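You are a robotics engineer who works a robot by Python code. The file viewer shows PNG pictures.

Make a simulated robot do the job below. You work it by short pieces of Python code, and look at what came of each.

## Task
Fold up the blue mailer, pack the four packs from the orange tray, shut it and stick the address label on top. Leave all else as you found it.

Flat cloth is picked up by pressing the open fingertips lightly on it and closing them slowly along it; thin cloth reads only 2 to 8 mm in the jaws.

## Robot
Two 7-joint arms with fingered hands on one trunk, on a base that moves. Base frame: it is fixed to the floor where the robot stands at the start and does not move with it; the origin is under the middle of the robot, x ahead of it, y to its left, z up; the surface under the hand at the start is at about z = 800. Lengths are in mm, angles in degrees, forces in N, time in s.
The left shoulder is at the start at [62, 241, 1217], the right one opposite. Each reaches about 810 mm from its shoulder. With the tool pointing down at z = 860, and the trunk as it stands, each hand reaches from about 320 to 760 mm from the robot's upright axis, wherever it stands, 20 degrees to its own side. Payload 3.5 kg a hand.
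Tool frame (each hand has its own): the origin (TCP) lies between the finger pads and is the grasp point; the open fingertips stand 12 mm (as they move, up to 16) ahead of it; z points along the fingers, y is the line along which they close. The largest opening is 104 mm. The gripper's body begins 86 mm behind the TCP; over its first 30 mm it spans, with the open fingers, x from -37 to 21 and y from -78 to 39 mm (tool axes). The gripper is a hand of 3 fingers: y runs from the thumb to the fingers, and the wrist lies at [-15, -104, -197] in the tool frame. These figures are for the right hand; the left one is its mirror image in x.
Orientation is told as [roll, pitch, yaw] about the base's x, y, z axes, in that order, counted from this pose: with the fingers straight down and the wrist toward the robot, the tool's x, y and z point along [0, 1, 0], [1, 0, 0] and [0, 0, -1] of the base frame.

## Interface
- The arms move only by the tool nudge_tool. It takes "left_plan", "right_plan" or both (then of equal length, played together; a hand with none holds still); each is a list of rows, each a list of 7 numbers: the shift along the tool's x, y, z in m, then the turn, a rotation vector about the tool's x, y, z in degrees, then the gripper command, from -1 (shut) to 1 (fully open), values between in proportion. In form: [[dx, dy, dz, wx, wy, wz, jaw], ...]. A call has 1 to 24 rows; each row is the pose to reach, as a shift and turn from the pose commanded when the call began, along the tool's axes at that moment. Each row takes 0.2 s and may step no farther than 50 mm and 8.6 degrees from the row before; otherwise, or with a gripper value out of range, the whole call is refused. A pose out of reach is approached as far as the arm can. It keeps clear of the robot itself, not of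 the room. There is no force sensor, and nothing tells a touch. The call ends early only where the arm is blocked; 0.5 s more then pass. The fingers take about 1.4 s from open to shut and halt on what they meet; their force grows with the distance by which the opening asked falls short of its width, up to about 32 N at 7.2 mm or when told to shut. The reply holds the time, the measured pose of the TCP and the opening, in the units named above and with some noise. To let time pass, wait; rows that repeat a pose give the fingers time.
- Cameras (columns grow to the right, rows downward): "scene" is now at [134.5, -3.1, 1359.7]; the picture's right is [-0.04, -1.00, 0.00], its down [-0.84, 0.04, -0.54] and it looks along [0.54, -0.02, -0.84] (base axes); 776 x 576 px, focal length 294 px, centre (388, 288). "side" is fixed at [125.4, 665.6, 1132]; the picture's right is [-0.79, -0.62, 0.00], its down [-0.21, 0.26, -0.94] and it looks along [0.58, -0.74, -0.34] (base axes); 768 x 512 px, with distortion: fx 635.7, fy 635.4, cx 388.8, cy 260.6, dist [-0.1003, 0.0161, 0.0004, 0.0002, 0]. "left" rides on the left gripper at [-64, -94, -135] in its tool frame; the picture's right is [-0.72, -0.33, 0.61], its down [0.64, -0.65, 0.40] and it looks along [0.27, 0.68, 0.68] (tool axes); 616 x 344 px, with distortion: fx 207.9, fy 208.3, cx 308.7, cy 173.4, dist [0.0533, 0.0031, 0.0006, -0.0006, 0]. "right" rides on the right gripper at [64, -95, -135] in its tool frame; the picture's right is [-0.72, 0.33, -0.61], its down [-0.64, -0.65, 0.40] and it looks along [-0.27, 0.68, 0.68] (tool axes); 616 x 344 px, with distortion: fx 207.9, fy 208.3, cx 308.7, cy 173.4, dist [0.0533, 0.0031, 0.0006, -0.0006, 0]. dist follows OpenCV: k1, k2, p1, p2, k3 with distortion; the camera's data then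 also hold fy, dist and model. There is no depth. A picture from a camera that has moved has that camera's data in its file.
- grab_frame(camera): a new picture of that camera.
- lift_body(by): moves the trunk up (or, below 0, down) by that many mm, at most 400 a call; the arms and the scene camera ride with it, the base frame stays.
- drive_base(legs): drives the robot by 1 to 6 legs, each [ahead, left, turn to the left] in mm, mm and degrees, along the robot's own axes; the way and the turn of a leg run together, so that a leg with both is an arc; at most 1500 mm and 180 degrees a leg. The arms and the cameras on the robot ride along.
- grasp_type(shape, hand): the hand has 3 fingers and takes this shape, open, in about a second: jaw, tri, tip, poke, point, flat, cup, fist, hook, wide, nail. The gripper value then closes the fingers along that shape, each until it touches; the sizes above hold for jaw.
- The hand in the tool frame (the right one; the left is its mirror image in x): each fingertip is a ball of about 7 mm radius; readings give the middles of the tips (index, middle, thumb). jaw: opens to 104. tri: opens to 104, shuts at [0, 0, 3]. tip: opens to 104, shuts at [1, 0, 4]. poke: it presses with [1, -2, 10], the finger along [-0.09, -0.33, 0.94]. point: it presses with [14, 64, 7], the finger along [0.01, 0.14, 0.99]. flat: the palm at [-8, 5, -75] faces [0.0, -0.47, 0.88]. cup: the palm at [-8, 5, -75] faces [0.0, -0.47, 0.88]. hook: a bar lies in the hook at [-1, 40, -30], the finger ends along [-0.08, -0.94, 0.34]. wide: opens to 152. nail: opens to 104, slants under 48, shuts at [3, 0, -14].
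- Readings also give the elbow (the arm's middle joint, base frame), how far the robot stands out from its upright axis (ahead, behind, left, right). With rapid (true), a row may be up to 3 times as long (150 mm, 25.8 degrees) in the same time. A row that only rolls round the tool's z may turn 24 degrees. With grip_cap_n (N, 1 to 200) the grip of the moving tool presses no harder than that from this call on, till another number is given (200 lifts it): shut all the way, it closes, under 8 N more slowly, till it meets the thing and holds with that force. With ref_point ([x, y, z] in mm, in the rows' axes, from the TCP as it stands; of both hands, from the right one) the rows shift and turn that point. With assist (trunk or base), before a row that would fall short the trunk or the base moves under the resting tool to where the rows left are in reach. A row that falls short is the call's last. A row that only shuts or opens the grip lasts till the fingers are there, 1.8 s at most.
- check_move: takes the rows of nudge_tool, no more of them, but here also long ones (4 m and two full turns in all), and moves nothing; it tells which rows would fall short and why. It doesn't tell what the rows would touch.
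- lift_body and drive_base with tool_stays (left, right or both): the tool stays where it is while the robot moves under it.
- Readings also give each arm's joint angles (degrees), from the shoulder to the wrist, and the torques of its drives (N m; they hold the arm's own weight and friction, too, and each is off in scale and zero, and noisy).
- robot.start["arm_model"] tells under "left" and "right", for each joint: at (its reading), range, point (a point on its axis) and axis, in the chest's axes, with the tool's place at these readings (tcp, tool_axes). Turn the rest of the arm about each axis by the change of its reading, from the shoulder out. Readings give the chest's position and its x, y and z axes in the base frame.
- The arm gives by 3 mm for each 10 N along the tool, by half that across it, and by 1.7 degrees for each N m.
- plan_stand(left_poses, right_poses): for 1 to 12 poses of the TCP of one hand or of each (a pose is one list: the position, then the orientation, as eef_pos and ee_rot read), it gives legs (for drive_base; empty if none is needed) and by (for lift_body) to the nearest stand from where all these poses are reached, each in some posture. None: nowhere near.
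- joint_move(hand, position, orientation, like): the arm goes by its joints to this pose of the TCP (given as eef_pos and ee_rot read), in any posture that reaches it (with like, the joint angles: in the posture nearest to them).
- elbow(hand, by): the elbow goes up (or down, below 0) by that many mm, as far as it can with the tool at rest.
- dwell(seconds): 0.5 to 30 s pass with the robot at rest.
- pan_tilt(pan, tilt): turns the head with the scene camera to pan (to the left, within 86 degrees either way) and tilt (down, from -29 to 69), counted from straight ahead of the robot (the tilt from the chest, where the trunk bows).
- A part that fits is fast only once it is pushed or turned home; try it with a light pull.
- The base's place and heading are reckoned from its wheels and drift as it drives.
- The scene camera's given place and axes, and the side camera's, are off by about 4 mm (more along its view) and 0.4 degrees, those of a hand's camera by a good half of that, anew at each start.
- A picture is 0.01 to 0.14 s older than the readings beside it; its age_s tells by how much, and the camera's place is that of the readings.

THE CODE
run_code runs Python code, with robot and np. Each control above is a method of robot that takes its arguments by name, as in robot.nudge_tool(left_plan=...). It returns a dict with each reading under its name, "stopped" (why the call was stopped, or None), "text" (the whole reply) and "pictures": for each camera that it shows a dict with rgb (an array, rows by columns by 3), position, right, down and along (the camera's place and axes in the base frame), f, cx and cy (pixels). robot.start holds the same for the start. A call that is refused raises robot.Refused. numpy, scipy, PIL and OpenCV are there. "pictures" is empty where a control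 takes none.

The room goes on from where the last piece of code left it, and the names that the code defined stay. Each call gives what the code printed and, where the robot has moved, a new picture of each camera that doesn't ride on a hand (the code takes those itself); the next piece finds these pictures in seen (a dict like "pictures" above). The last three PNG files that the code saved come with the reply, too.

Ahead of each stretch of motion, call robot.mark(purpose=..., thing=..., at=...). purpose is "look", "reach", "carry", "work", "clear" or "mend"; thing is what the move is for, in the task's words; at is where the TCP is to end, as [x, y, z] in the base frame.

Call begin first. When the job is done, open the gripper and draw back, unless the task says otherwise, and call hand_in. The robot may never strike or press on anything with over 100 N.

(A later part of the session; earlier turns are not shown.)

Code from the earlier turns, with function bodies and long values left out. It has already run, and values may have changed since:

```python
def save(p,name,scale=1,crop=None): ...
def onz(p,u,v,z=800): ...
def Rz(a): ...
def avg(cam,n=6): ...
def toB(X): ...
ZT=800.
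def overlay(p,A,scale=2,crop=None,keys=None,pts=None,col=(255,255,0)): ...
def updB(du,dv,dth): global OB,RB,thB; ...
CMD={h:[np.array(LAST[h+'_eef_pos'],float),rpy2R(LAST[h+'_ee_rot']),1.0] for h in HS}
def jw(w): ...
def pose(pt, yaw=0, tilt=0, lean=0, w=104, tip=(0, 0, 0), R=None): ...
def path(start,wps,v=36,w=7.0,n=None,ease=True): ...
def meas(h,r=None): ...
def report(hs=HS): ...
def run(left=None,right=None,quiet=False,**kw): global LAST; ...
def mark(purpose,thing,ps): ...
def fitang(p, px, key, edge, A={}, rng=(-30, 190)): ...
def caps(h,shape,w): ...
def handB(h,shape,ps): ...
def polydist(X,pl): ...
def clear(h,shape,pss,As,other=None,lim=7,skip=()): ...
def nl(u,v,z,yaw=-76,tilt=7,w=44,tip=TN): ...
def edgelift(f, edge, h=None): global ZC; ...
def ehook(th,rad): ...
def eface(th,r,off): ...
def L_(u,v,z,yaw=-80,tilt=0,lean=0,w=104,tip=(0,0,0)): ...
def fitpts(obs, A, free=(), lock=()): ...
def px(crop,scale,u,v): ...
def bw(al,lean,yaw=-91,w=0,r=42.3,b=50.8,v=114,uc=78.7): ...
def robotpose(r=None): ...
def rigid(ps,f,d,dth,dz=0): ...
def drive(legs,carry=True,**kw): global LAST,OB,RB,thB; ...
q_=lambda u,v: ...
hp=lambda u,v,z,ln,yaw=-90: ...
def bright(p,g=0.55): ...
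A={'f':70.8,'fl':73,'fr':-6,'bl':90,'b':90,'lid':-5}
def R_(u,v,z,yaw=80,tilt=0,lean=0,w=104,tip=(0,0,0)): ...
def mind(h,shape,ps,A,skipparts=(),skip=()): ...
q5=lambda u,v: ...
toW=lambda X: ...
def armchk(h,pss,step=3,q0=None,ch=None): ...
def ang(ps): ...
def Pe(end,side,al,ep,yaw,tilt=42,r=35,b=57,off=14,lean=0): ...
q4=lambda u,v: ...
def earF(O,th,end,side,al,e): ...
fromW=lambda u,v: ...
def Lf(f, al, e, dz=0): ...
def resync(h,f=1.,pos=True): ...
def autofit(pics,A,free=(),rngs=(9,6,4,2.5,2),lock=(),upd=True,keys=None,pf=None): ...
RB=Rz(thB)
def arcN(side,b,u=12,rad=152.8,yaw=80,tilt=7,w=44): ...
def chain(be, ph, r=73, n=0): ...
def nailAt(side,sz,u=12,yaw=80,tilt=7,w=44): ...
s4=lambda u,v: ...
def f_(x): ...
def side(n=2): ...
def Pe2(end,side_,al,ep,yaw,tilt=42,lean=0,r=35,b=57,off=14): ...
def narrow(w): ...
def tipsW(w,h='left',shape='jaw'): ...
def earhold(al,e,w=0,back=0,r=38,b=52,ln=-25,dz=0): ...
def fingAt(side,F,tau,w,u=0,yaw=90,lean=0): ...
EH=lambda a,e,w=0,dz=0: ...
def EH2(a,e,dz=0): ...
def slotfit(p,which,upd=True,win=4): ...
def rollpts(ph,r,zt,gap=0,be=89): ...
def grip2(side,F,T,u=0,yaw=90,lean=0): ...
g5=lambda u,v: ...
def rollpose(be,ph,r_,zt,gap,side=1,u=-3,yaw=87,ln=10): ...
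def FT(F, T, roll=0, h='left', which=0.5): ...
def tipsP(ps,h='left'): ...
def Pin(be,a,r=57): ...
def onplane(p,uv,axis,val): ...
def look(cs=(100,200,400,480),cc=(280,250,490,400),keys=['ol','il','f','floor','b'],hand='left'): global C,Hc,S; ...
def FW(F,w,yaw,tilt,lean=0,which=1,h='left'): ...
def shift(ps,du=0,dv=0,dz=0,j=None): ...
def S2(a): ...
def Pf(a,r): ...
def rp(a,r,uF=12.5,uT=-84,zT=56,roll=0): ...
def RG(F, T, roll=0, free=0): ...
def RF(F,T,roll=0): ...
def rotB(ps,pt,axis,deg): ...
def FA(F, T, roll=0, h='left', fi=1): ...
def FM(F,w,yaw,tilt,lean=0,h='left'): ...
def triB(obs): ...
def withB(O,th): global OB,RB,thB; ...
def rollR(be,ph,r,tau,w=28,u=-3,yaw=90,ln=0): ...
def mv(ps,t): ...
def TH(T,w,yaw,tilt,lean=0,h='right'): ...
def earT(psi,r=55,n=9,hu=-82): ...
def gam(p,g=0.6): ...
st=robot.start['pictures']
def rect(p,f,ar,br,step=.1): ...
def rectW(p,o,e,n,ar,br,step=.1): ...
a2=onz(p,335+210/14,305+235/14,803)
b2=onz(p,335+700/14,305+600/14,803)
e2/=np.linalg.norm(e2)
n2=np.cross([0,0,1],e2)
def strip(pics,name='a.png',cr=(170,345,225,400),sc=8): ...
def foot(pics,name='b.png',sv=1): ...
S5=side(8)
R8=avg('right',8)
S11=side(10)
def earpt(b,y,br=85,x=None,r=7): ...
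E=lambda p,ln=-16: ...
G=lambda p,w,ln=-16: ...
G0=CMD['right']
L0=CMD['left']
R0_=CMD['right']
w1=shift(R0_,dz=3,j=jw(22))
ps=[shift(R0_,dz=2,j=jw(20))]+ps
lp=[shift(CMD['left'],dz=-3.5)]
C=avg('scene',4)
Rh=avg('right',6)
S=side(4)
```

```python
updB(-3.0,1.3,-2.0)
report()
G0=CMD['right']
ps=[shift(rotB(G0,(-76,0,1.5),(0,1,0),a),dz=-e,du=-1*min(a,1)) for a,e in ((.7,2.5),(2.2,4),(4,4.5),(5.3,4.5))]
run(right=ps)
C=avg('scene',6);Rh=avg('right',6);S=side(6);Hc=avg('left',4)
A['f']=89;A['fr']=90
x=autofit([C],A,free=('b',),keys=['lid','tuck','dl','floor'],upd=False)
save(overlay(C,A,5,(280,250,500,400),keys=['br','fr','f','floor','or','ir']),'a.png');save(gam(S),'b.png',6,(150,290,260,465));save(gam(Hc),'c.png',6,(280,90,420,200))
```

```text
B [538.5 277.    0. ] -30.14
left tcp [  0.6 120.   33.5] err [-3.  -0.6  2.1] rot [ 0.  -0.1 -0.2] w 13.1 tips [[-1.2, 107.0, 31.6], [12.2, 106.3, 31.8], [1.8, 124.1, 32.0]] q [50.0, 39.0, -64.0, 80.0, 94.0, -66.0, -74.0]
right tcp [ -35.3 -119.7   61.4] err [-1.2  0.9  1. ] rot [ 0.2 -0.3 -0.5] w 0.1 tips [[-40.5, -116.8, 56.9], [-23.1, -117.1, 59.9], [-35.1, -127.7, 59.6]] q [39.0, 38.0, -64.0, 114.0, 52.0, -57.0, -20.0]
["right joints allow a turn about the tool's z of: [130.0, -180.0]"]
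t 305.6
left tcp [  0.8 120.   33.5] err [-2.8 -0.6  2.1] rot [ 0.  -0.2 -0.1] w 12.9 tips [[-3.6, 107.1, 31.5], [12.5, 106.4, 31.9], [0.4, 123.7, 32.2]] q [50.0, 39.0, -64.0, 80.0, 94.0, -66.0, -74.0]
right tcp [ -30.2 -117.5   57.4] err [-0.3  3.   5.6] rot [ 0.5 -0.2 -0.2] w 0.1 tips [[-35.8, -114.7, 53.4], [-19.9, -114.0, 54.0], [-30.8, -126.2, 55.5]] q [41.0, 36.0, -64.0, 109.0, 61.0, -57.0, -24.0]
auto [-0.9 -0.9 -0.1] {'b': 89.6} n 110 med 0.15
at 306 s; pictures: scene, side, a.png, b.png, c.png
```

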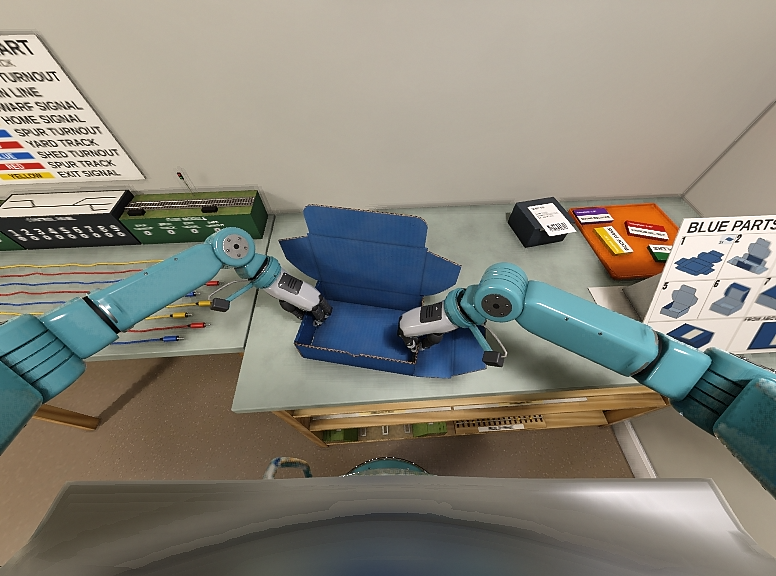

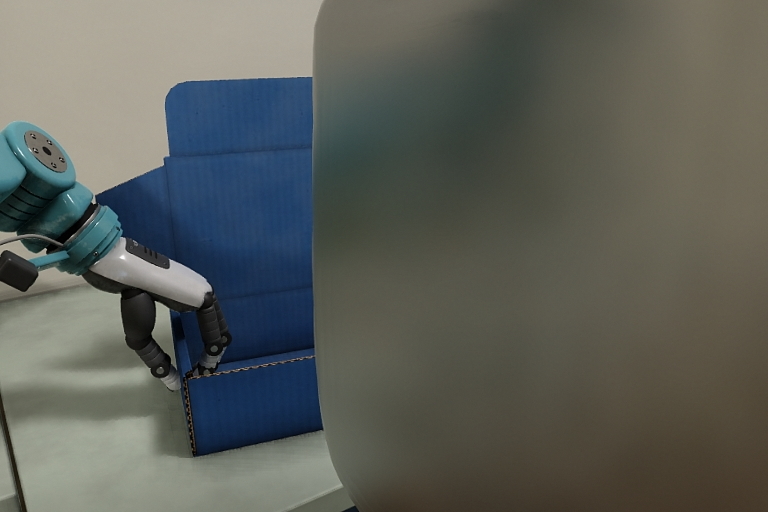

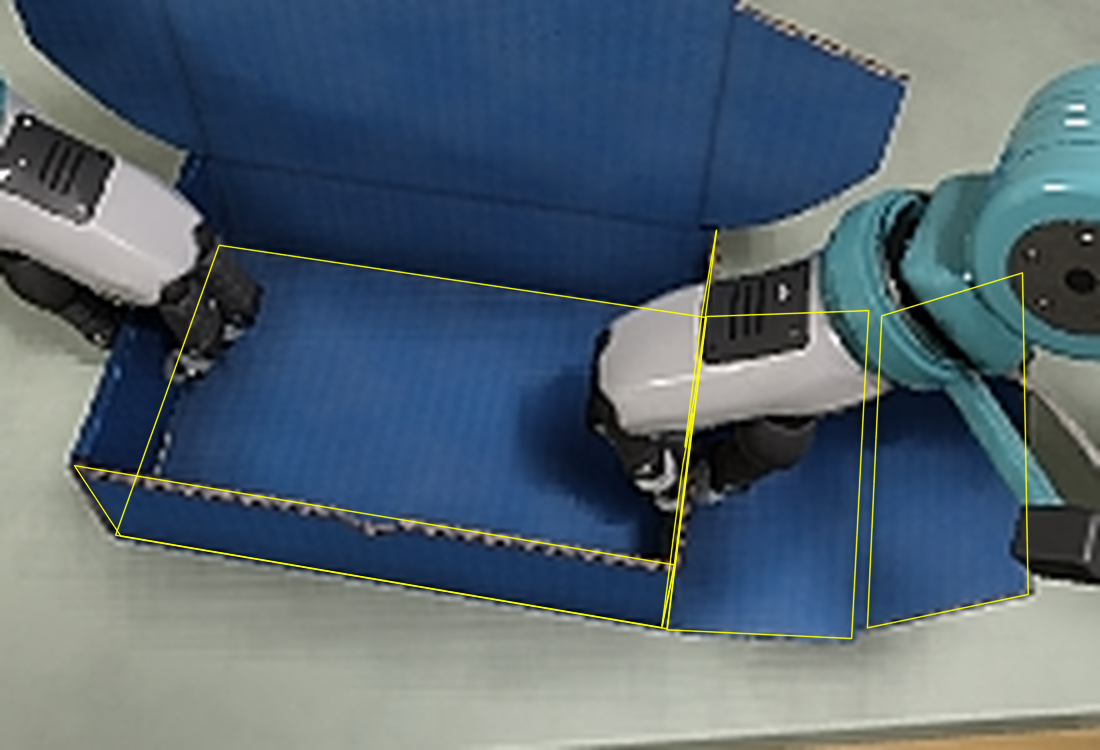

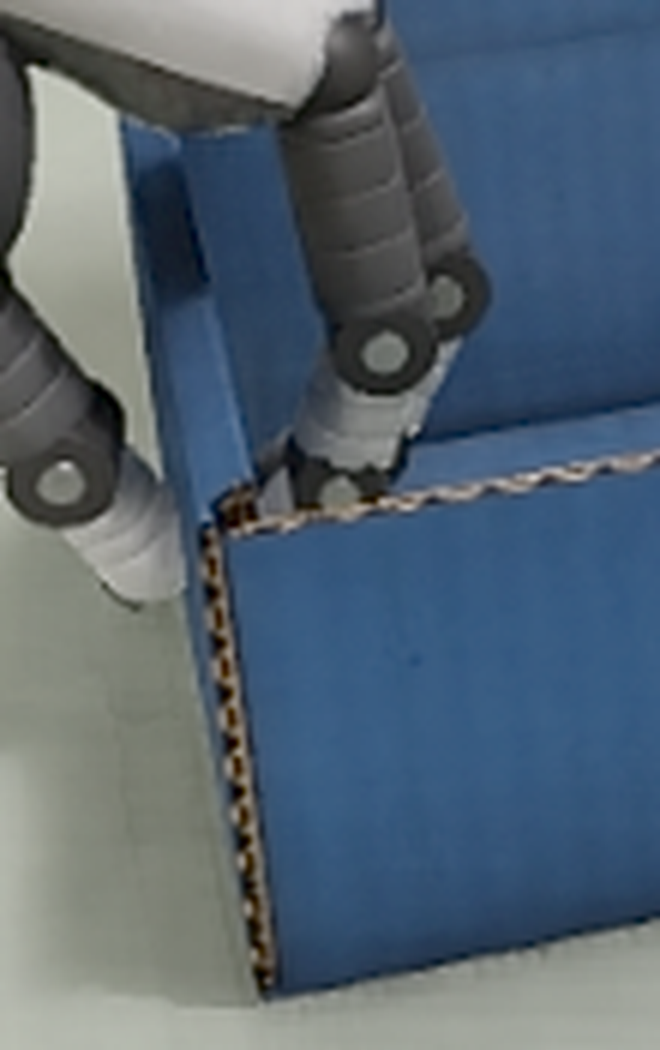

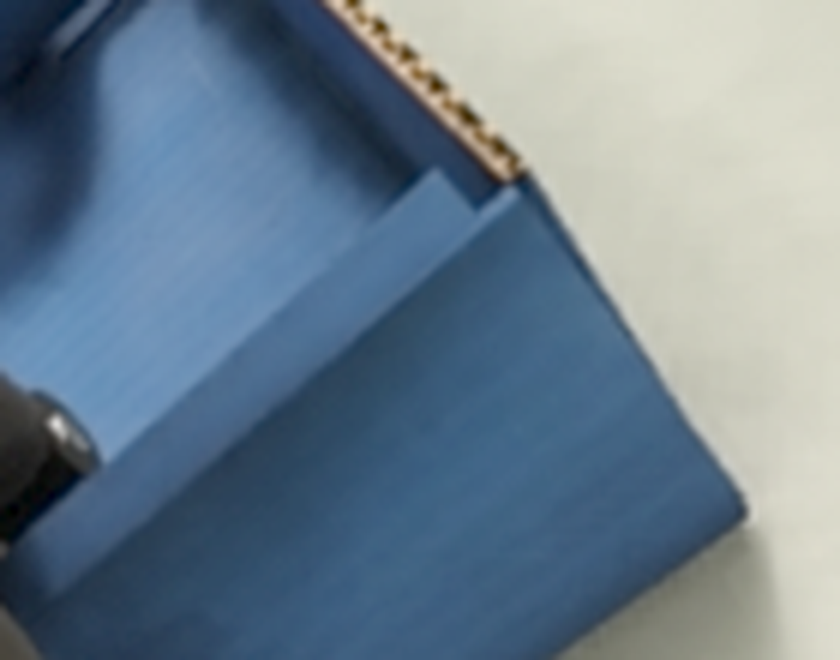

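```python
updB(-0.5,-0.5,0)
R0_=CMD['right']
a0=shift(R0_,dz=4.5,dv=2,j=-1);a1=shift(R0_,dz=6,dv=2,j=jw(20))
tipR=np.array([-2.6,3.5,3.7])
Pa=pose((-53,114,91),89,6,-3,w=0,tip=tipR)
ps=[a0,a1,a1]+path(a1,[G((-33,-112,98),22,-2),pose((-50,-20,112),88,3,-2,w=8,tip=tipR),pose((-55,88,106),88,5,-3,w=0,tip=tipR),Pa],v=40)
Lp=[meas('left')[0],meas('left')[1],jw(12)]
clear('right','jaw',ps,A,other=('left','jaw',Lp),skip=('fr',))
mark('reach','top of the left side wall of the mailer',ps)
run(right=ps)
S=side(6);Rh=avg('right',8);Hc=avg('left',4);C=avg('scene',4)
x=autofit([C],A,free=('b',),keys=['lid','tuck','dl','floor'],upd=False)
save(gam(S),'a.png',10,(165,335,235,400));foot([R8,Rh]);save(gam(Hc),'c.png',6,(280,90,420,200))
```

```text
B [537.9 276.8   0. ] -30.14
9 other:middle-palm 13
10 ol:indextip 4, il:indextip 5, other:middle-palm 11
["right joints allow a turn about the tool's z of: [50.0, -70.0]"]
t 308.3
left tcp [  2.9 122.3  34.4] err [-1.2  1.3  3. ] rot [ 0.1 -0.1 -0.1] w 13.0 tips [[-1.6, 109.4, 32.4], [12.7, 108.6, 32.0], [3.2, 126.9, 33.4]] q [50.0, 39.0, -64.0, 80.0, 94.0, -66.0, -74.0]
right tcp [-54.4 110.1  93.3] err [ 1.5 -0.1 -0.9] rot [ 0.1 -0.  -0.1] w 0.1 tips [[-59.7, 113.5, 89.4], [-44.5, 111.0, 90.3], [-53.2, 109.6, 91.3]] q [48.0, -0.0, -69.0, 86.0, 43.0, -58.0, -8.0]
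auto [0.2 0.3 0.1] {'b': 89.6} n 113 med 0.17
at 311 s; pictures: scene, side, a.png, b.png, c.png
```

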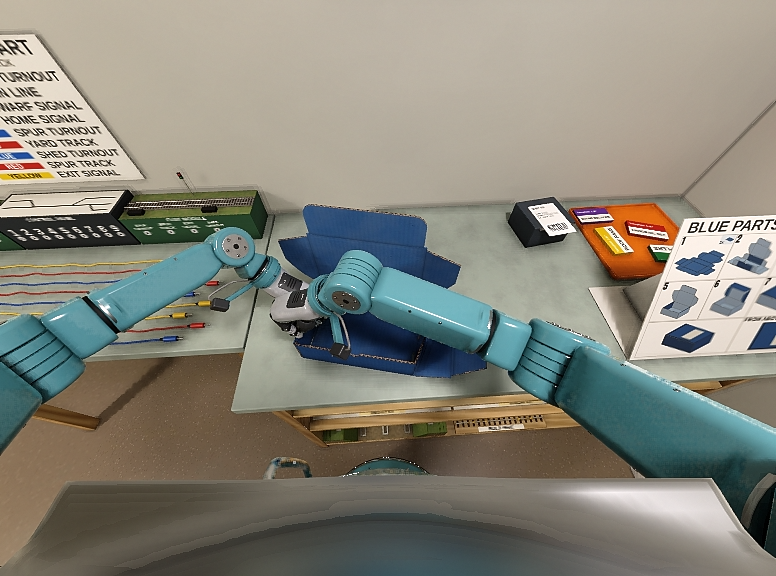

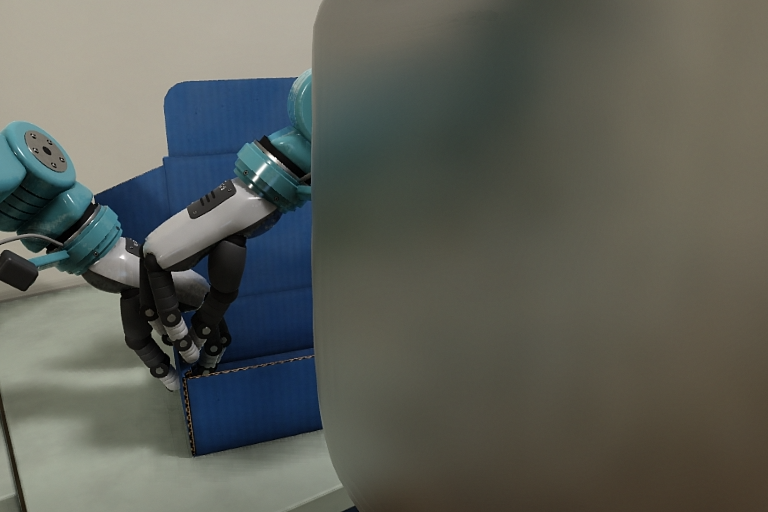

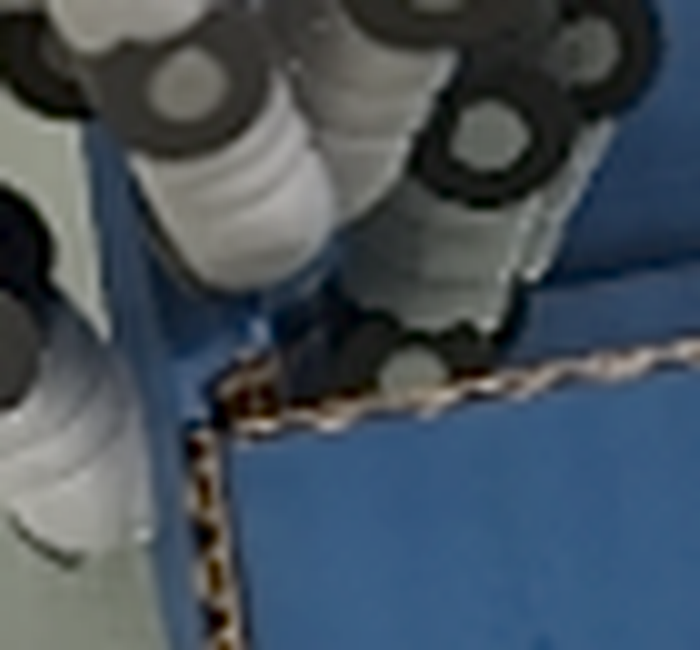

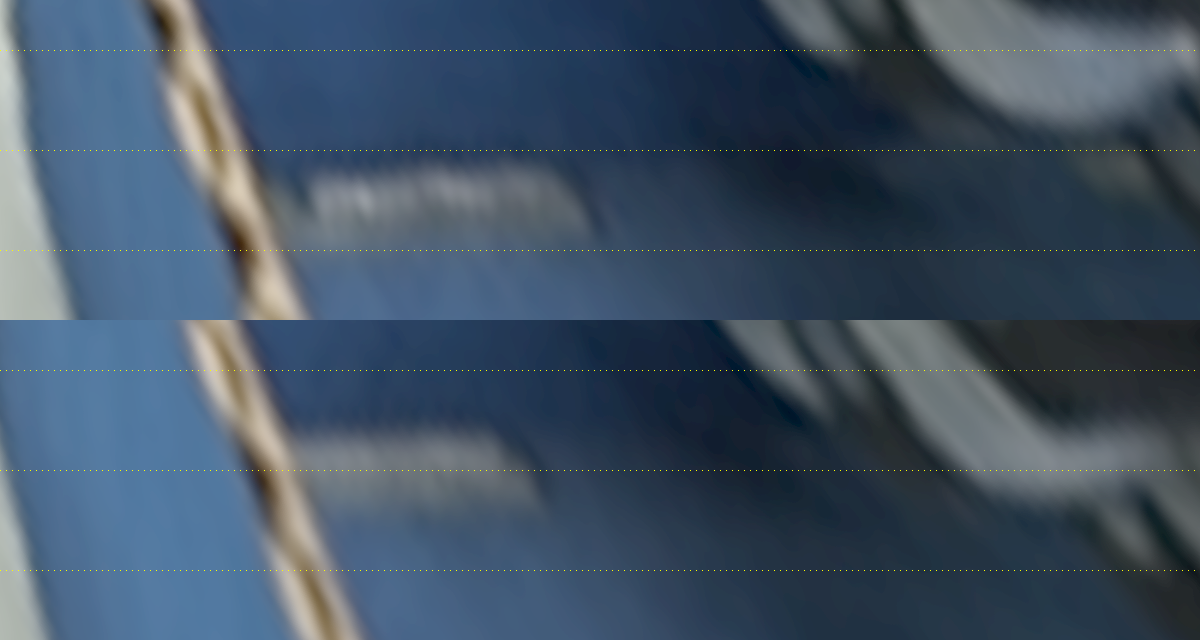

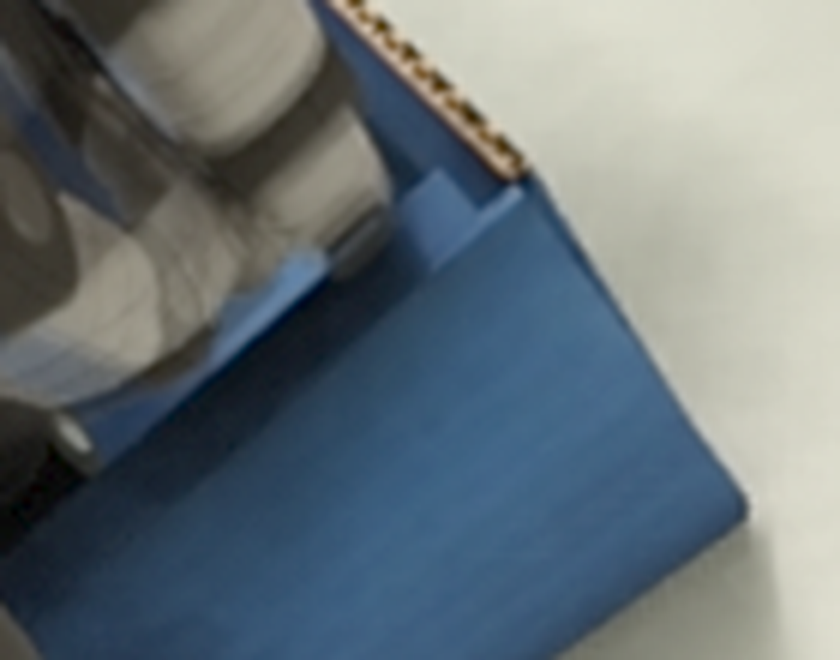

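```python
S13=S;R13=Rh
R1=shift(CMD['right'],dv=1.0,dz=-2)
ps=[R1,shift(R1,dz=-4),shift(R1,dz=-9),shift(R1,dz=-14,dv=-.5),shift(R1,dz=-18,dv=-1)]
mark('work','top of the left side wall of the mailer',ps)
run(right=ps)
S14=side(8);R14=avg('right',8)
strip([S13,S14],cr=(178,357,206,385),sc=20);foot([R13,R14])
```

```text
["right joints allow a turn about the tool's z of: [50.0, -70.0]"]
t 312.6
left tcp [  2.4 121.4  33.8] err [-1.7  0.3  2.4] rot [ 0.1 -0.1  0. ] w 13.3 tips [[-2.0, 108.4, 31.8], [12.5, 108.2, 33.5], [2.7, 126.0, 32.8]] q [50.0, 39.0, -64.0, 80.0, 94.0, -66.0, -74.0]
right tcp [-55.6 113.8  88.6] err [ 0.2  3.6 14.4] rot [ 1.3 -0.3 -0.1] w 0.1 tips [[-61.9, 112.1, 86.3], [-44.9, 115.1, 87.2], [-55.0, 116.2, 89.2]] q [47.0, -1.0, -69.0, 85.0, 42.0, -56.0, -9.0]
at 313 s; pictures: scene, side, a.png, b.png
```

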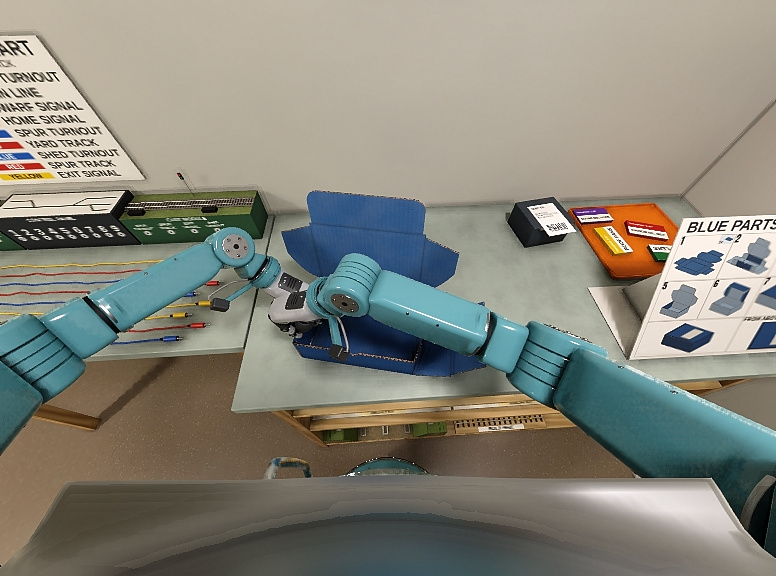

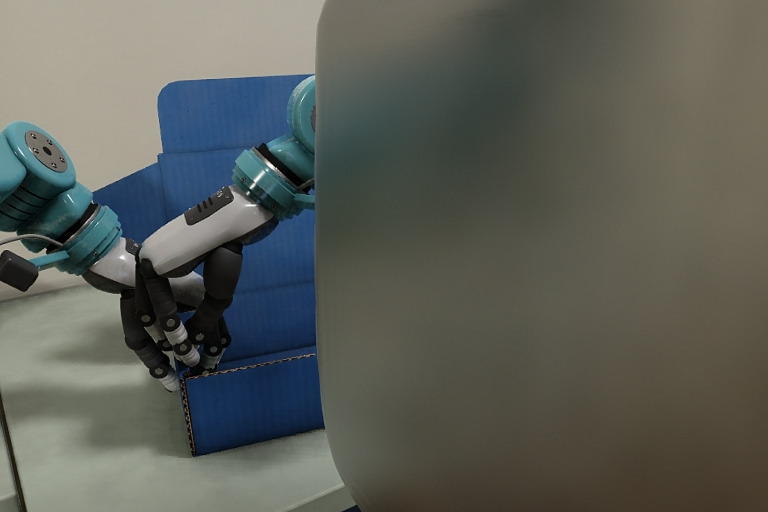

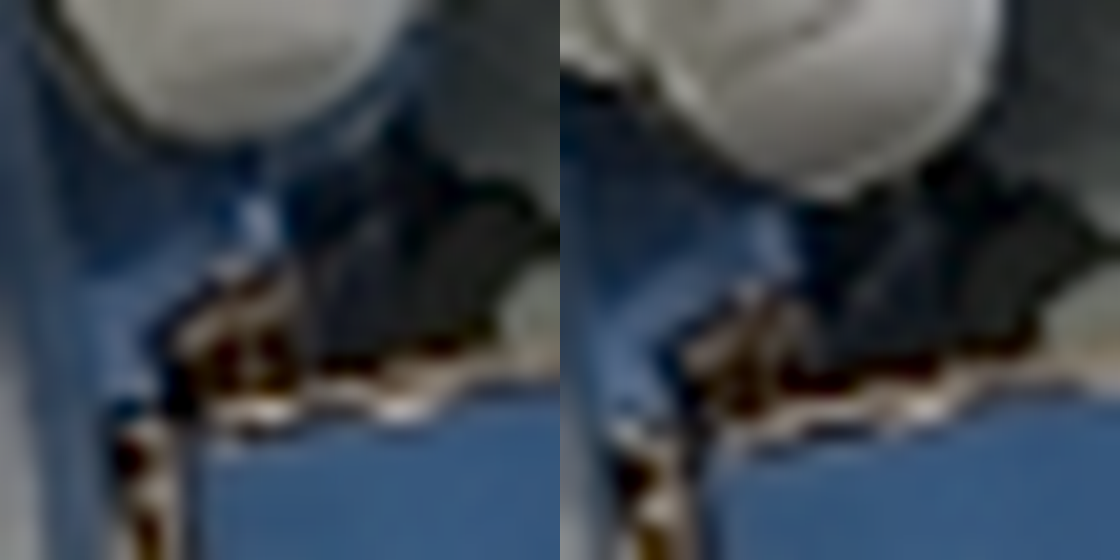

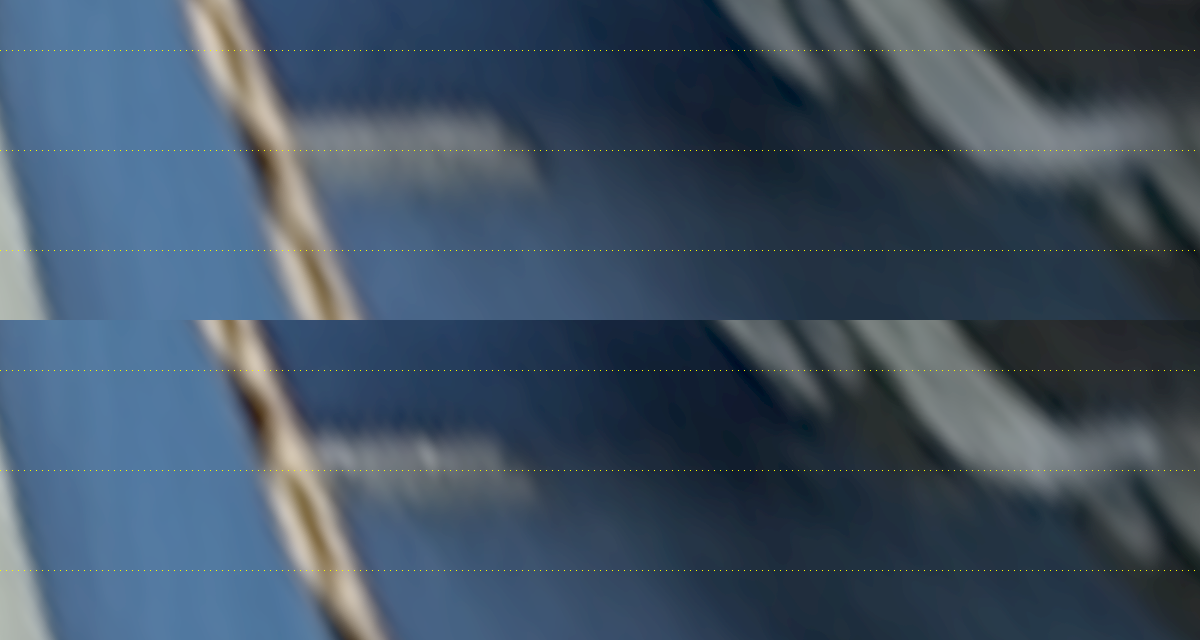

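```python
p=st['left']
# frame from the left slots in that picture
a_=onz(p,352,128.5,803);b_=onz(p,359.5,162.5,803);e=(a_-b_);e/=np.linalg.norm(e);n=np.cross([0,0,1],e);o=(a_+b_)/2
print(np.linalg.norm(a_-b_))
i1=rectW(p,o,e,n,(-170,-40),(-30,110),.14)
p=st['side']
o2=(a2+b2)/2
i2=rectW(p,o2,e2,n2,(-170,170),(-30,180),.25)
def grid(im,st_,a0,b0,d=10):
    im=gam({'rgb':im},.8)['rgb'].copy()
    for a in range(-200,200,d):
        x=int(round((a-a0)/st_))
        if 0<=x<im.shape[1]: im[::10,x]=(255,255,0) if a%50 else (255,0,0)
        y=int(round((a-b0)/st_))
        if 0<=y<im.shape[0]: im[y,::10]=(255,255,0) if a%50 else (255,0,0)
    return im
save(grid(i1,.14,-170,-30),'a.png');save(grid(i2,.25,-170,-30),'b.png')
```

```text
79.04190006852248
at 313 s; pictures: a.png, b.png
```

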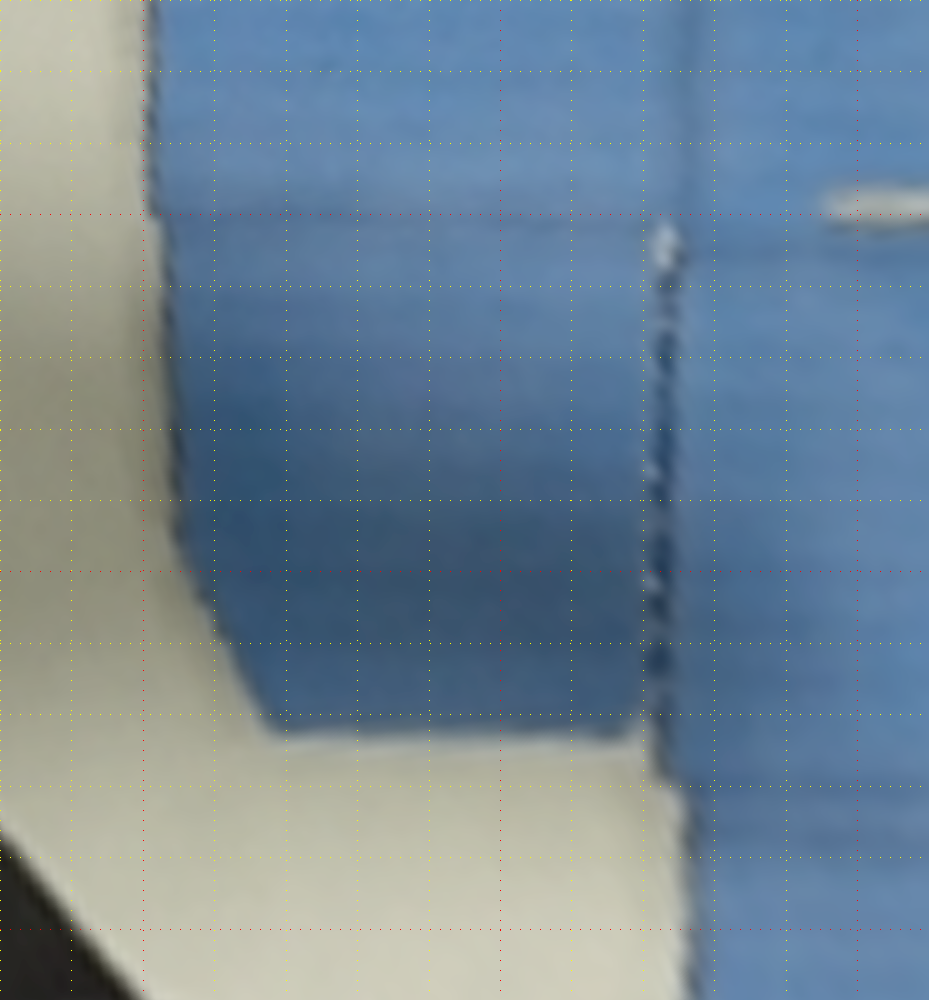

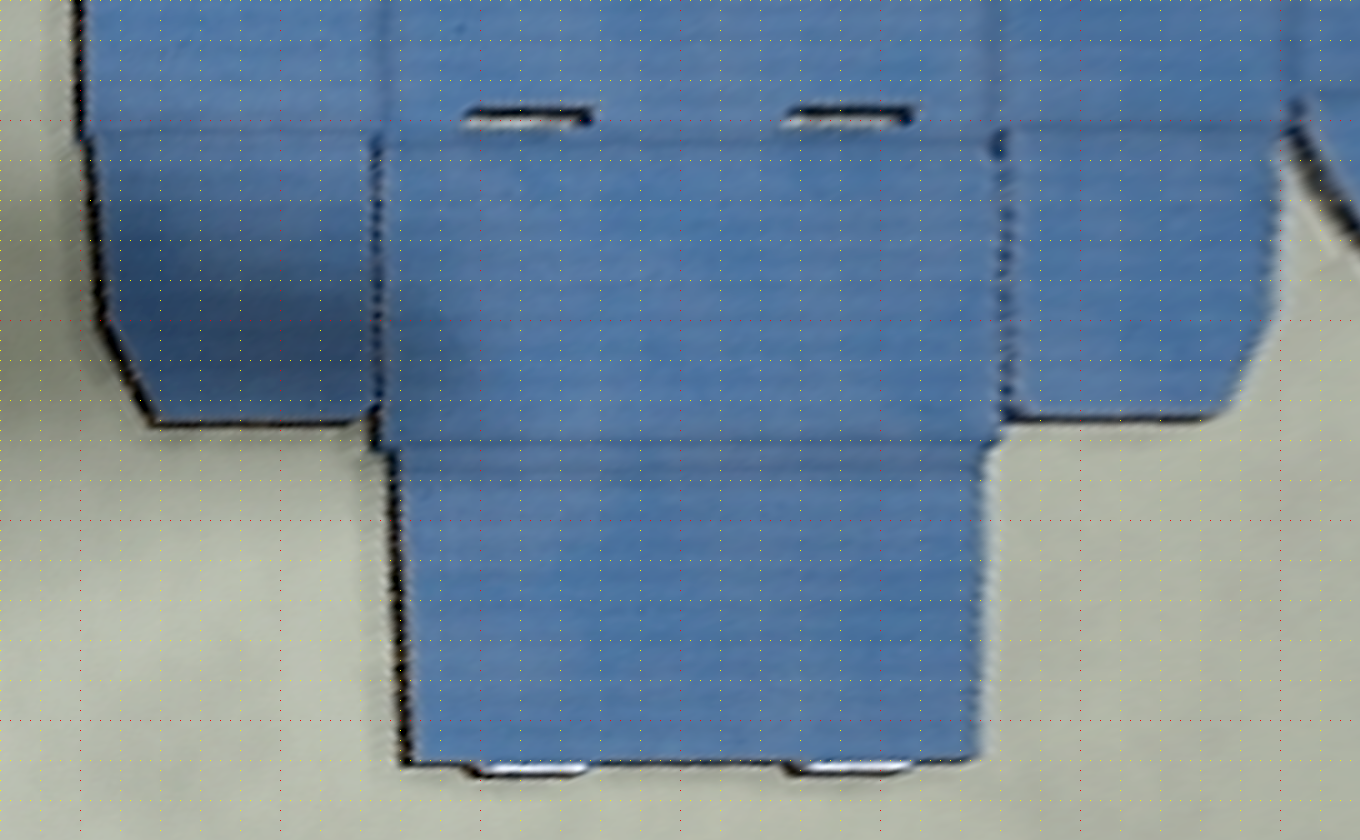

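```python
A['b']=81.3;A['br']=76;A['fr']=86
R0_=CMD['right']
a0=shift(R0_,dz=8,dv=1.5);a1=shift(R0_,dz=18,dv=2);a2=shift(R0_,dz=28,dv=-8)
ps=[a0,a1]+path(a1,[a2,pose((-45,50,112),88,3,-6,w=14,tip=tipR),G((20,-100,108),40,-12),G((43,-125,86),40,-15),G((44,-124,66),34,-16),G((44,-119,60),12,-16)],v=40)+[G((44,-118,60),0)]*2
clear('right','jaw',ps[2:],A,other=('left','jaw',Lp))
mark('reach','back right ear of the mailer',ps)
run(right=ps,grip_cap_n=22)
C=avg('scene',4);Rh=avg('right',4)
x=autofit([C],A,free=('b',),keys=['lid','tuck','dl','floor'],upd=False)
save(overlay(gam(Rh),A,4,(180,100,460,330),keys=['br','fr','b','floor','or']),'b.png')
```

```text
0 other:middle-palm 11
1 other:middle-palm 13
8 br:thumbtip -4
9 br:thumbtip -9
10 br:thumbtip -9
["right joints allow a turn about the tool's z of: [100.0, -190.0]"]
t 315.8
left tcp [  2.6 121.   33.9] err [-1.6 -0.1  2.5] rot [-0. -0. -0.] w 13.4 tips [[-4.8, 109.5, 32.5], [12.6, 107.8, 33.6], [1.5, 125.5, 33.0]] q [50.0, 39.0, -64.0, 80.0, 94.0, -66.0, -74.0]
right tcp [  43.7 -119.7   62.4] err [ 1.6 -1.8 -0.7] rot [-0.2 -0.1 -0.1] w 1.6 tips [[39.4, -110.8, 57.4], [55.6, -112.0, 61.3], [44.0, -129.7, 60.0]] q [43.0, 36.0, -64.0, 106.0, 49.0, -52.0, -25.0]
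auto [-0.7  1.1  0.3] {'b': 81.9} n 120 med 0.14
at 316 s; pictures: scene, side, b.png
```

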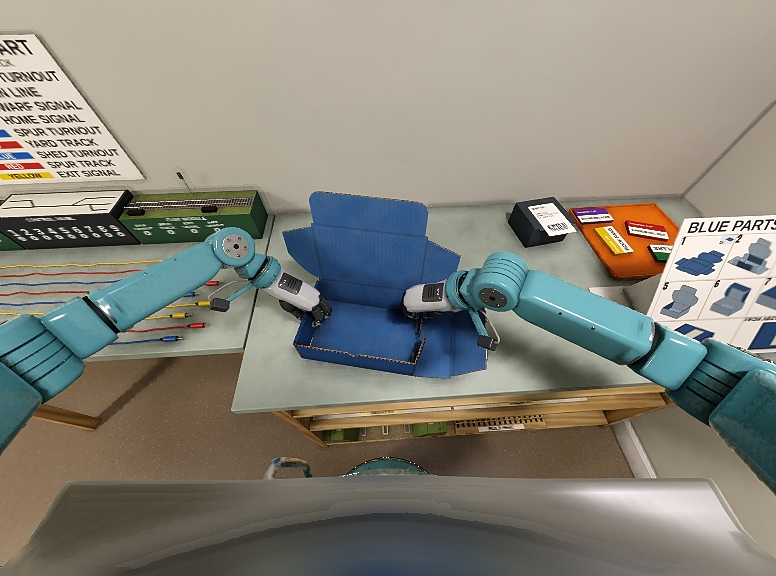

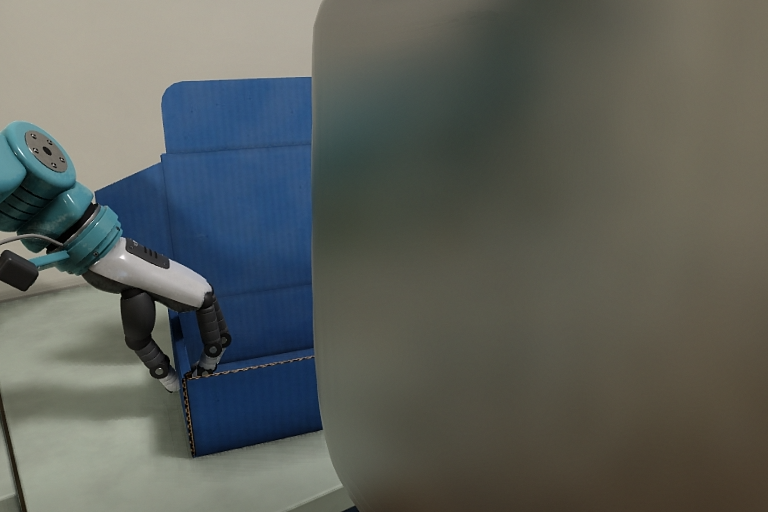

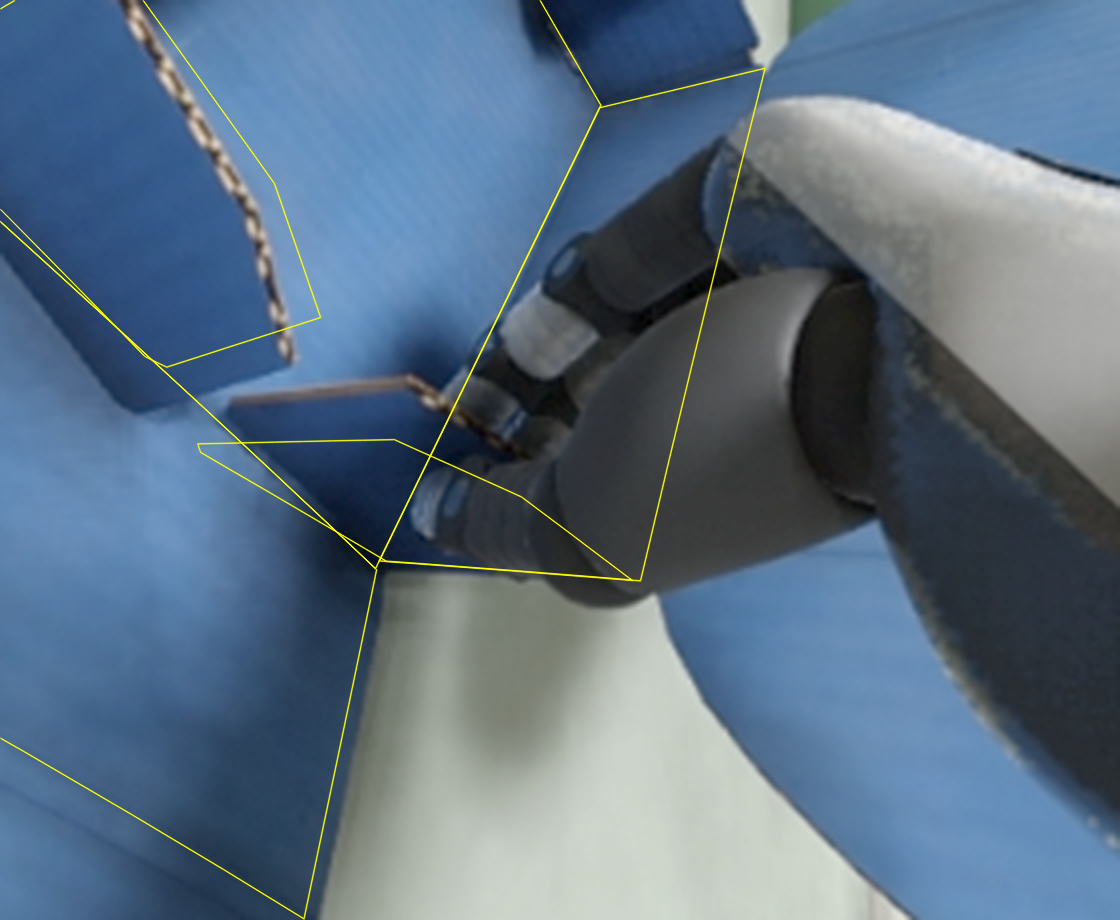

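```python
G0=CMD['right']
ps=[shift(rotB(G0,(76,0,1.5),(0,1,0),-a),dz=-e) for a,e in ((1,2),(3,3.5),(5.5,4),(7.5,4.5))]
mark('work','back wall of the mailer',ps)
run(right=ps)
C=avg('scene',4);Rh=avg('right',6);Hc=avg('left',4);S=side(4)
A['b']=89;A['br']=90;A['fr']=79
x=autofit([C],A,free=('b',),keys=['lid','tuck','dl','floor'],upd=False)
save(overlay(C,A,5,(280,250,500,400),keys=['br','fr','f','floor','or','ir']),'a.png');save(gam(Hc),'c.png',6,(280,90,420,200))
Lq=pose((14,120,30),-90,5,25,w=0)
print('wrist',toB(Lq[0]+Lq[1]@[15,-104,-197])-[0,0,ZT],tipsP([Lq[0],Lq[1],jw(10)],'left').round(1))
armchk('left',[Lq])
print((RB.T@CMD['left'][1]).round(2), toB(CMD['left'][0]))
save(gam(S),'b.png',6,(110,230,260,420))
```

```text
["right joints allow a turn about the tool's z of: [80.0, -220.0]"]
t 317.0
left tcp [  2.6 121.   33.8] err [-1.6 -0.1  2.4] rot [-0. -0. -0.] w 13.4 tips [[-4.8, 109.5, 32.4], [12.6, 107.8, 33.5], [1.5, 125.5, 32.9]] q [50.0, 39.0, -64.0, 80.0, 94.0, -66.0, -74.0]
right tcp [  36.3 -117.9   56.7] err [2.  0.1 3.1] rot [ 0.5 -0.1 -0.2] w 0.2 tips [[29.0, -112.4, 50.2], [49.2, -112.5, 58.3], [38.1, -124.9, 54.6]] q [38.0, 36.0, -64.0, 110.0, 35.0, -50.0, -21.0]
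auto [-0.7  0.7  0.3] {'b': 87.5} n 116 med 0.15
wrist [-55.66118076 239.71776861 205.11417925] [[ 10.2 107.5  25. ]
 [ 25.7 108.2  32.2]
 [ 15.2 132.7  26.2]]
0 [ 37.  48. -58.  93.  93. -42. -91.] 0.0 0.0 elbowW [-309.  615. 1083.] wristW [ -84.  467. 1005.] board 758
[[ 1.    0.03  0.  ]
 [ 0.03 -1.   -0.  ]
 [-0.    0.   -1.  ]] [  4.11145847 121.07040773 831.4       ]
at 317 s; pictures: scene, side, a.png, c.png, b.png
```

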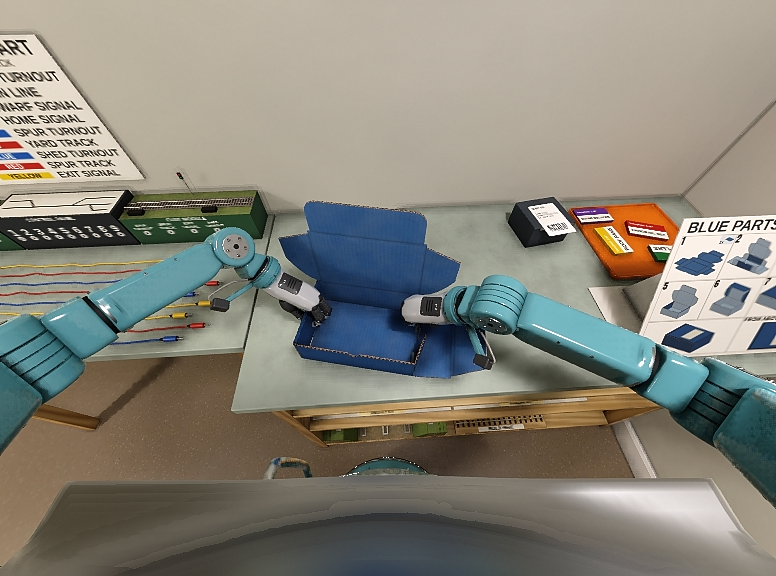

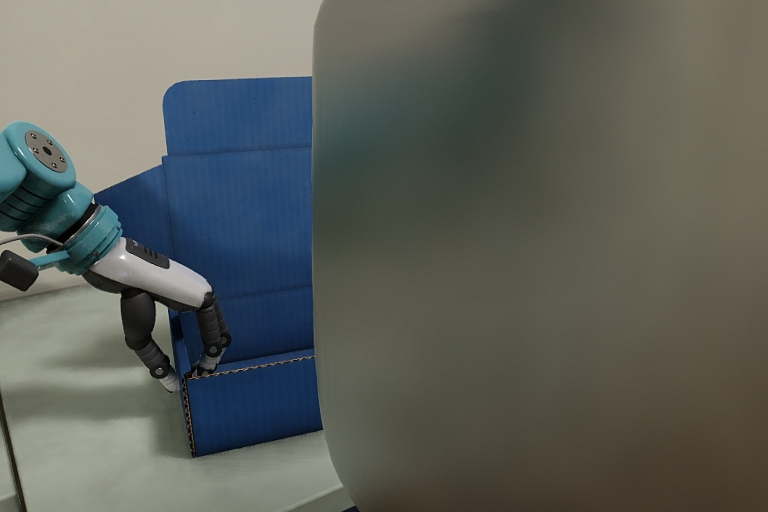

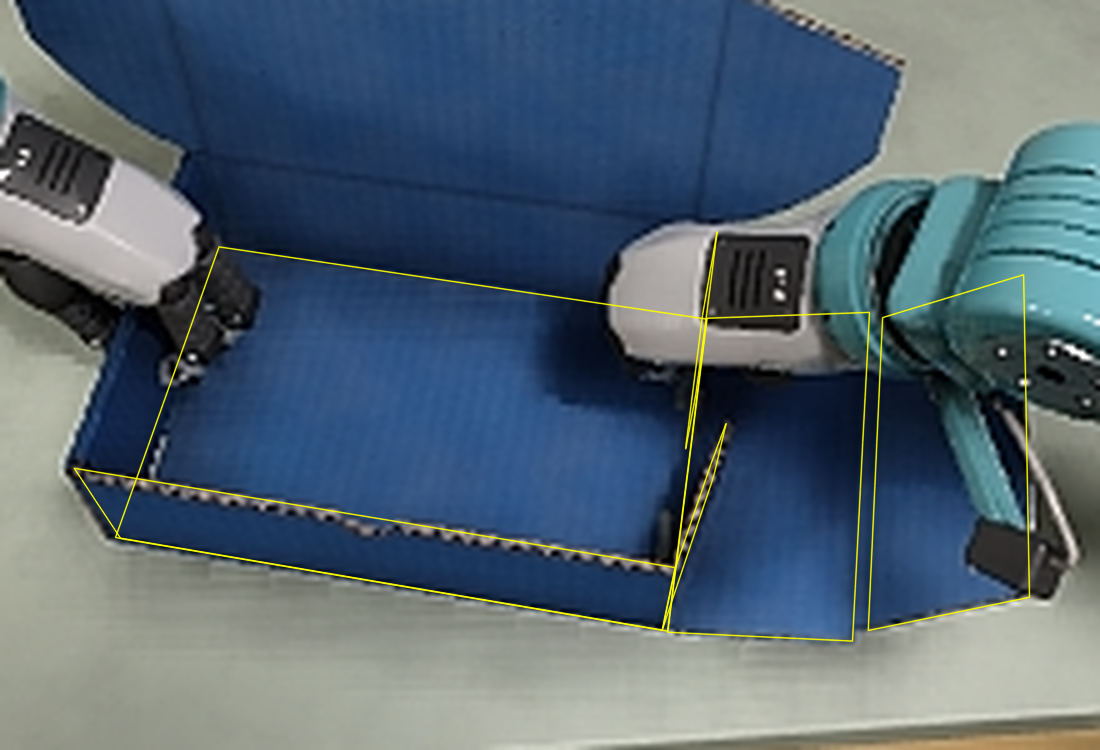

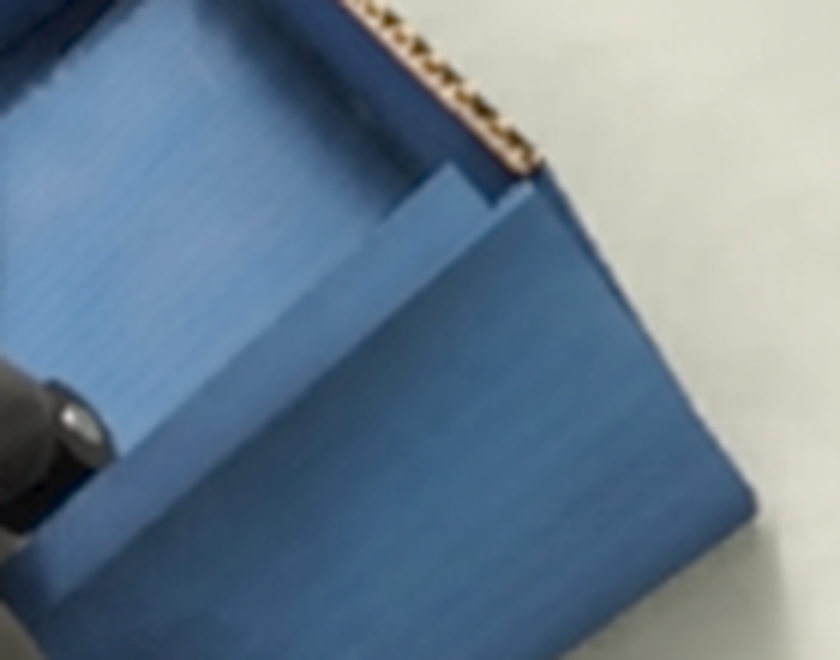

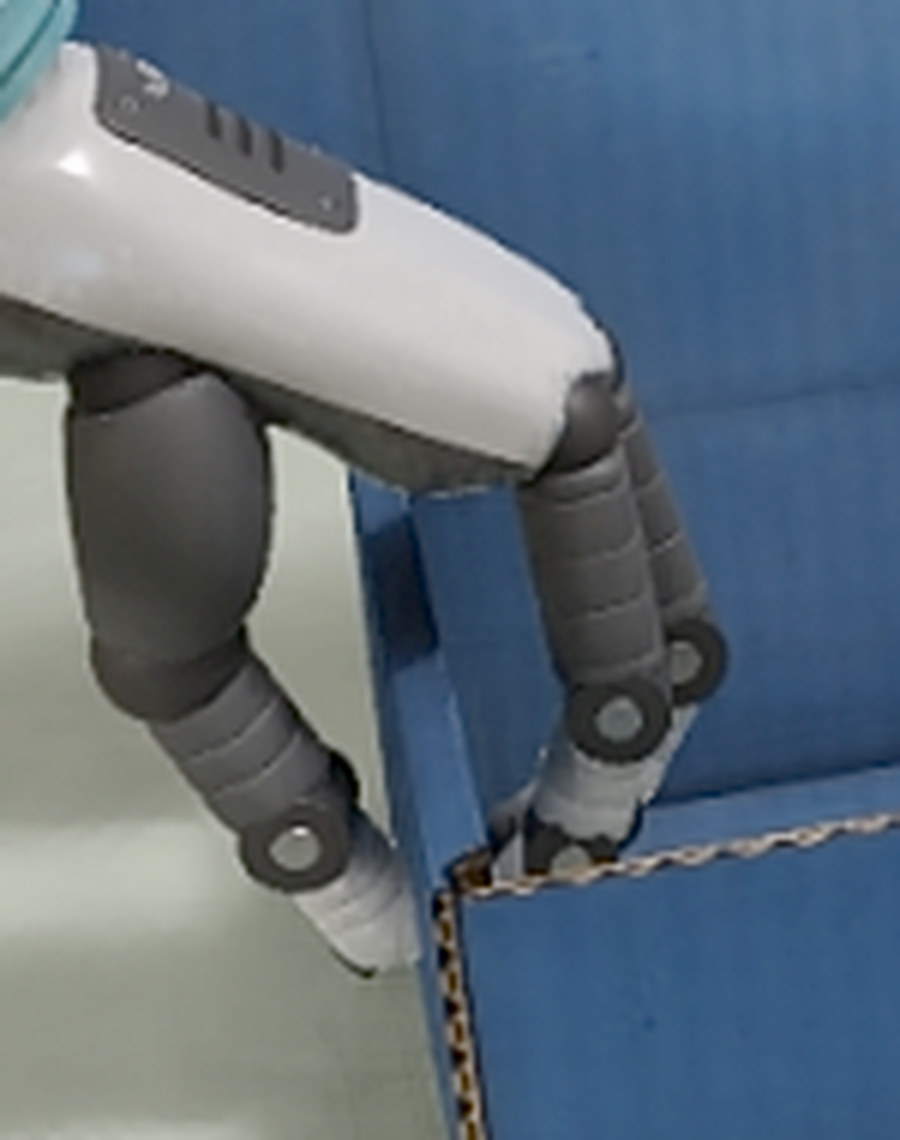

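```python
LP=lambda u,z,ln,ti=3,v=117:pose((u,v,z),-89.5,ti,ln,w=0,tip=(0,4,2.5))
lp=path(CMD['left'],[LP(8,27,13,1.5),LP(11,25,25)],v=10,w=5)
rp=path(CMD['right'],[shift(rotB(CMD['right'],(76,0,1.5),(0,1,0),-1.8),dz=-.7)],n=3)
mark('work','left side wall of the mailer',lp)
run(left=lp,right=rp)
C=avg('scene',4);Rh=avg('right',6);Hc=avg('left',4);S=side(6)
x=autofit([C],A,free=('b',),keys=['lid','tuck','dl','floor'],upd=False)
save(gam(S),'a.png',6,(110,270,260,460));save(gam(Rh),'b.png',8,(290,30,420,150));save(gam(Hc),'c.png',4,(180,90,440,300))
```

```text
["left joints allow a turn about the tool's z of: [210.0, -100.0]", "right joints allow a turn about the tool's z of: [80.0, -220.0]"]
t 319.1
left tcp [  4.6 122.2  32.2] err [-5.3  1.1  5.1] rot [-0.1  0.3 -0.1] w 13.6 tips [[-1.7, 110.6, 28.3], [13.7, 109.1, 36.7], [3.5, 127.6, 30.6]] q [37.0, 49.0, -59.0, 96.0, 88.0, -42.0, -85.0]
right tcp [  33.1 -116.9   53. ] err [0.4 1.  1.4] rot [ 0.3 -0.2 -0.2] w 0.2 tips [[28.7, -112.1, 47.1], [45.9, -111.6, 55.0], [35.0, -124.0, 51.0]] q [36.0, 36.0, -64.0, 111.0, 32.0, -49.0, -20.0]
auto [ 0.5  1.  -0.4] {'b': 89.5} n 113 med 0.14
at 319 s; pictures: scene, side, a.png, b.png, c.png
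```

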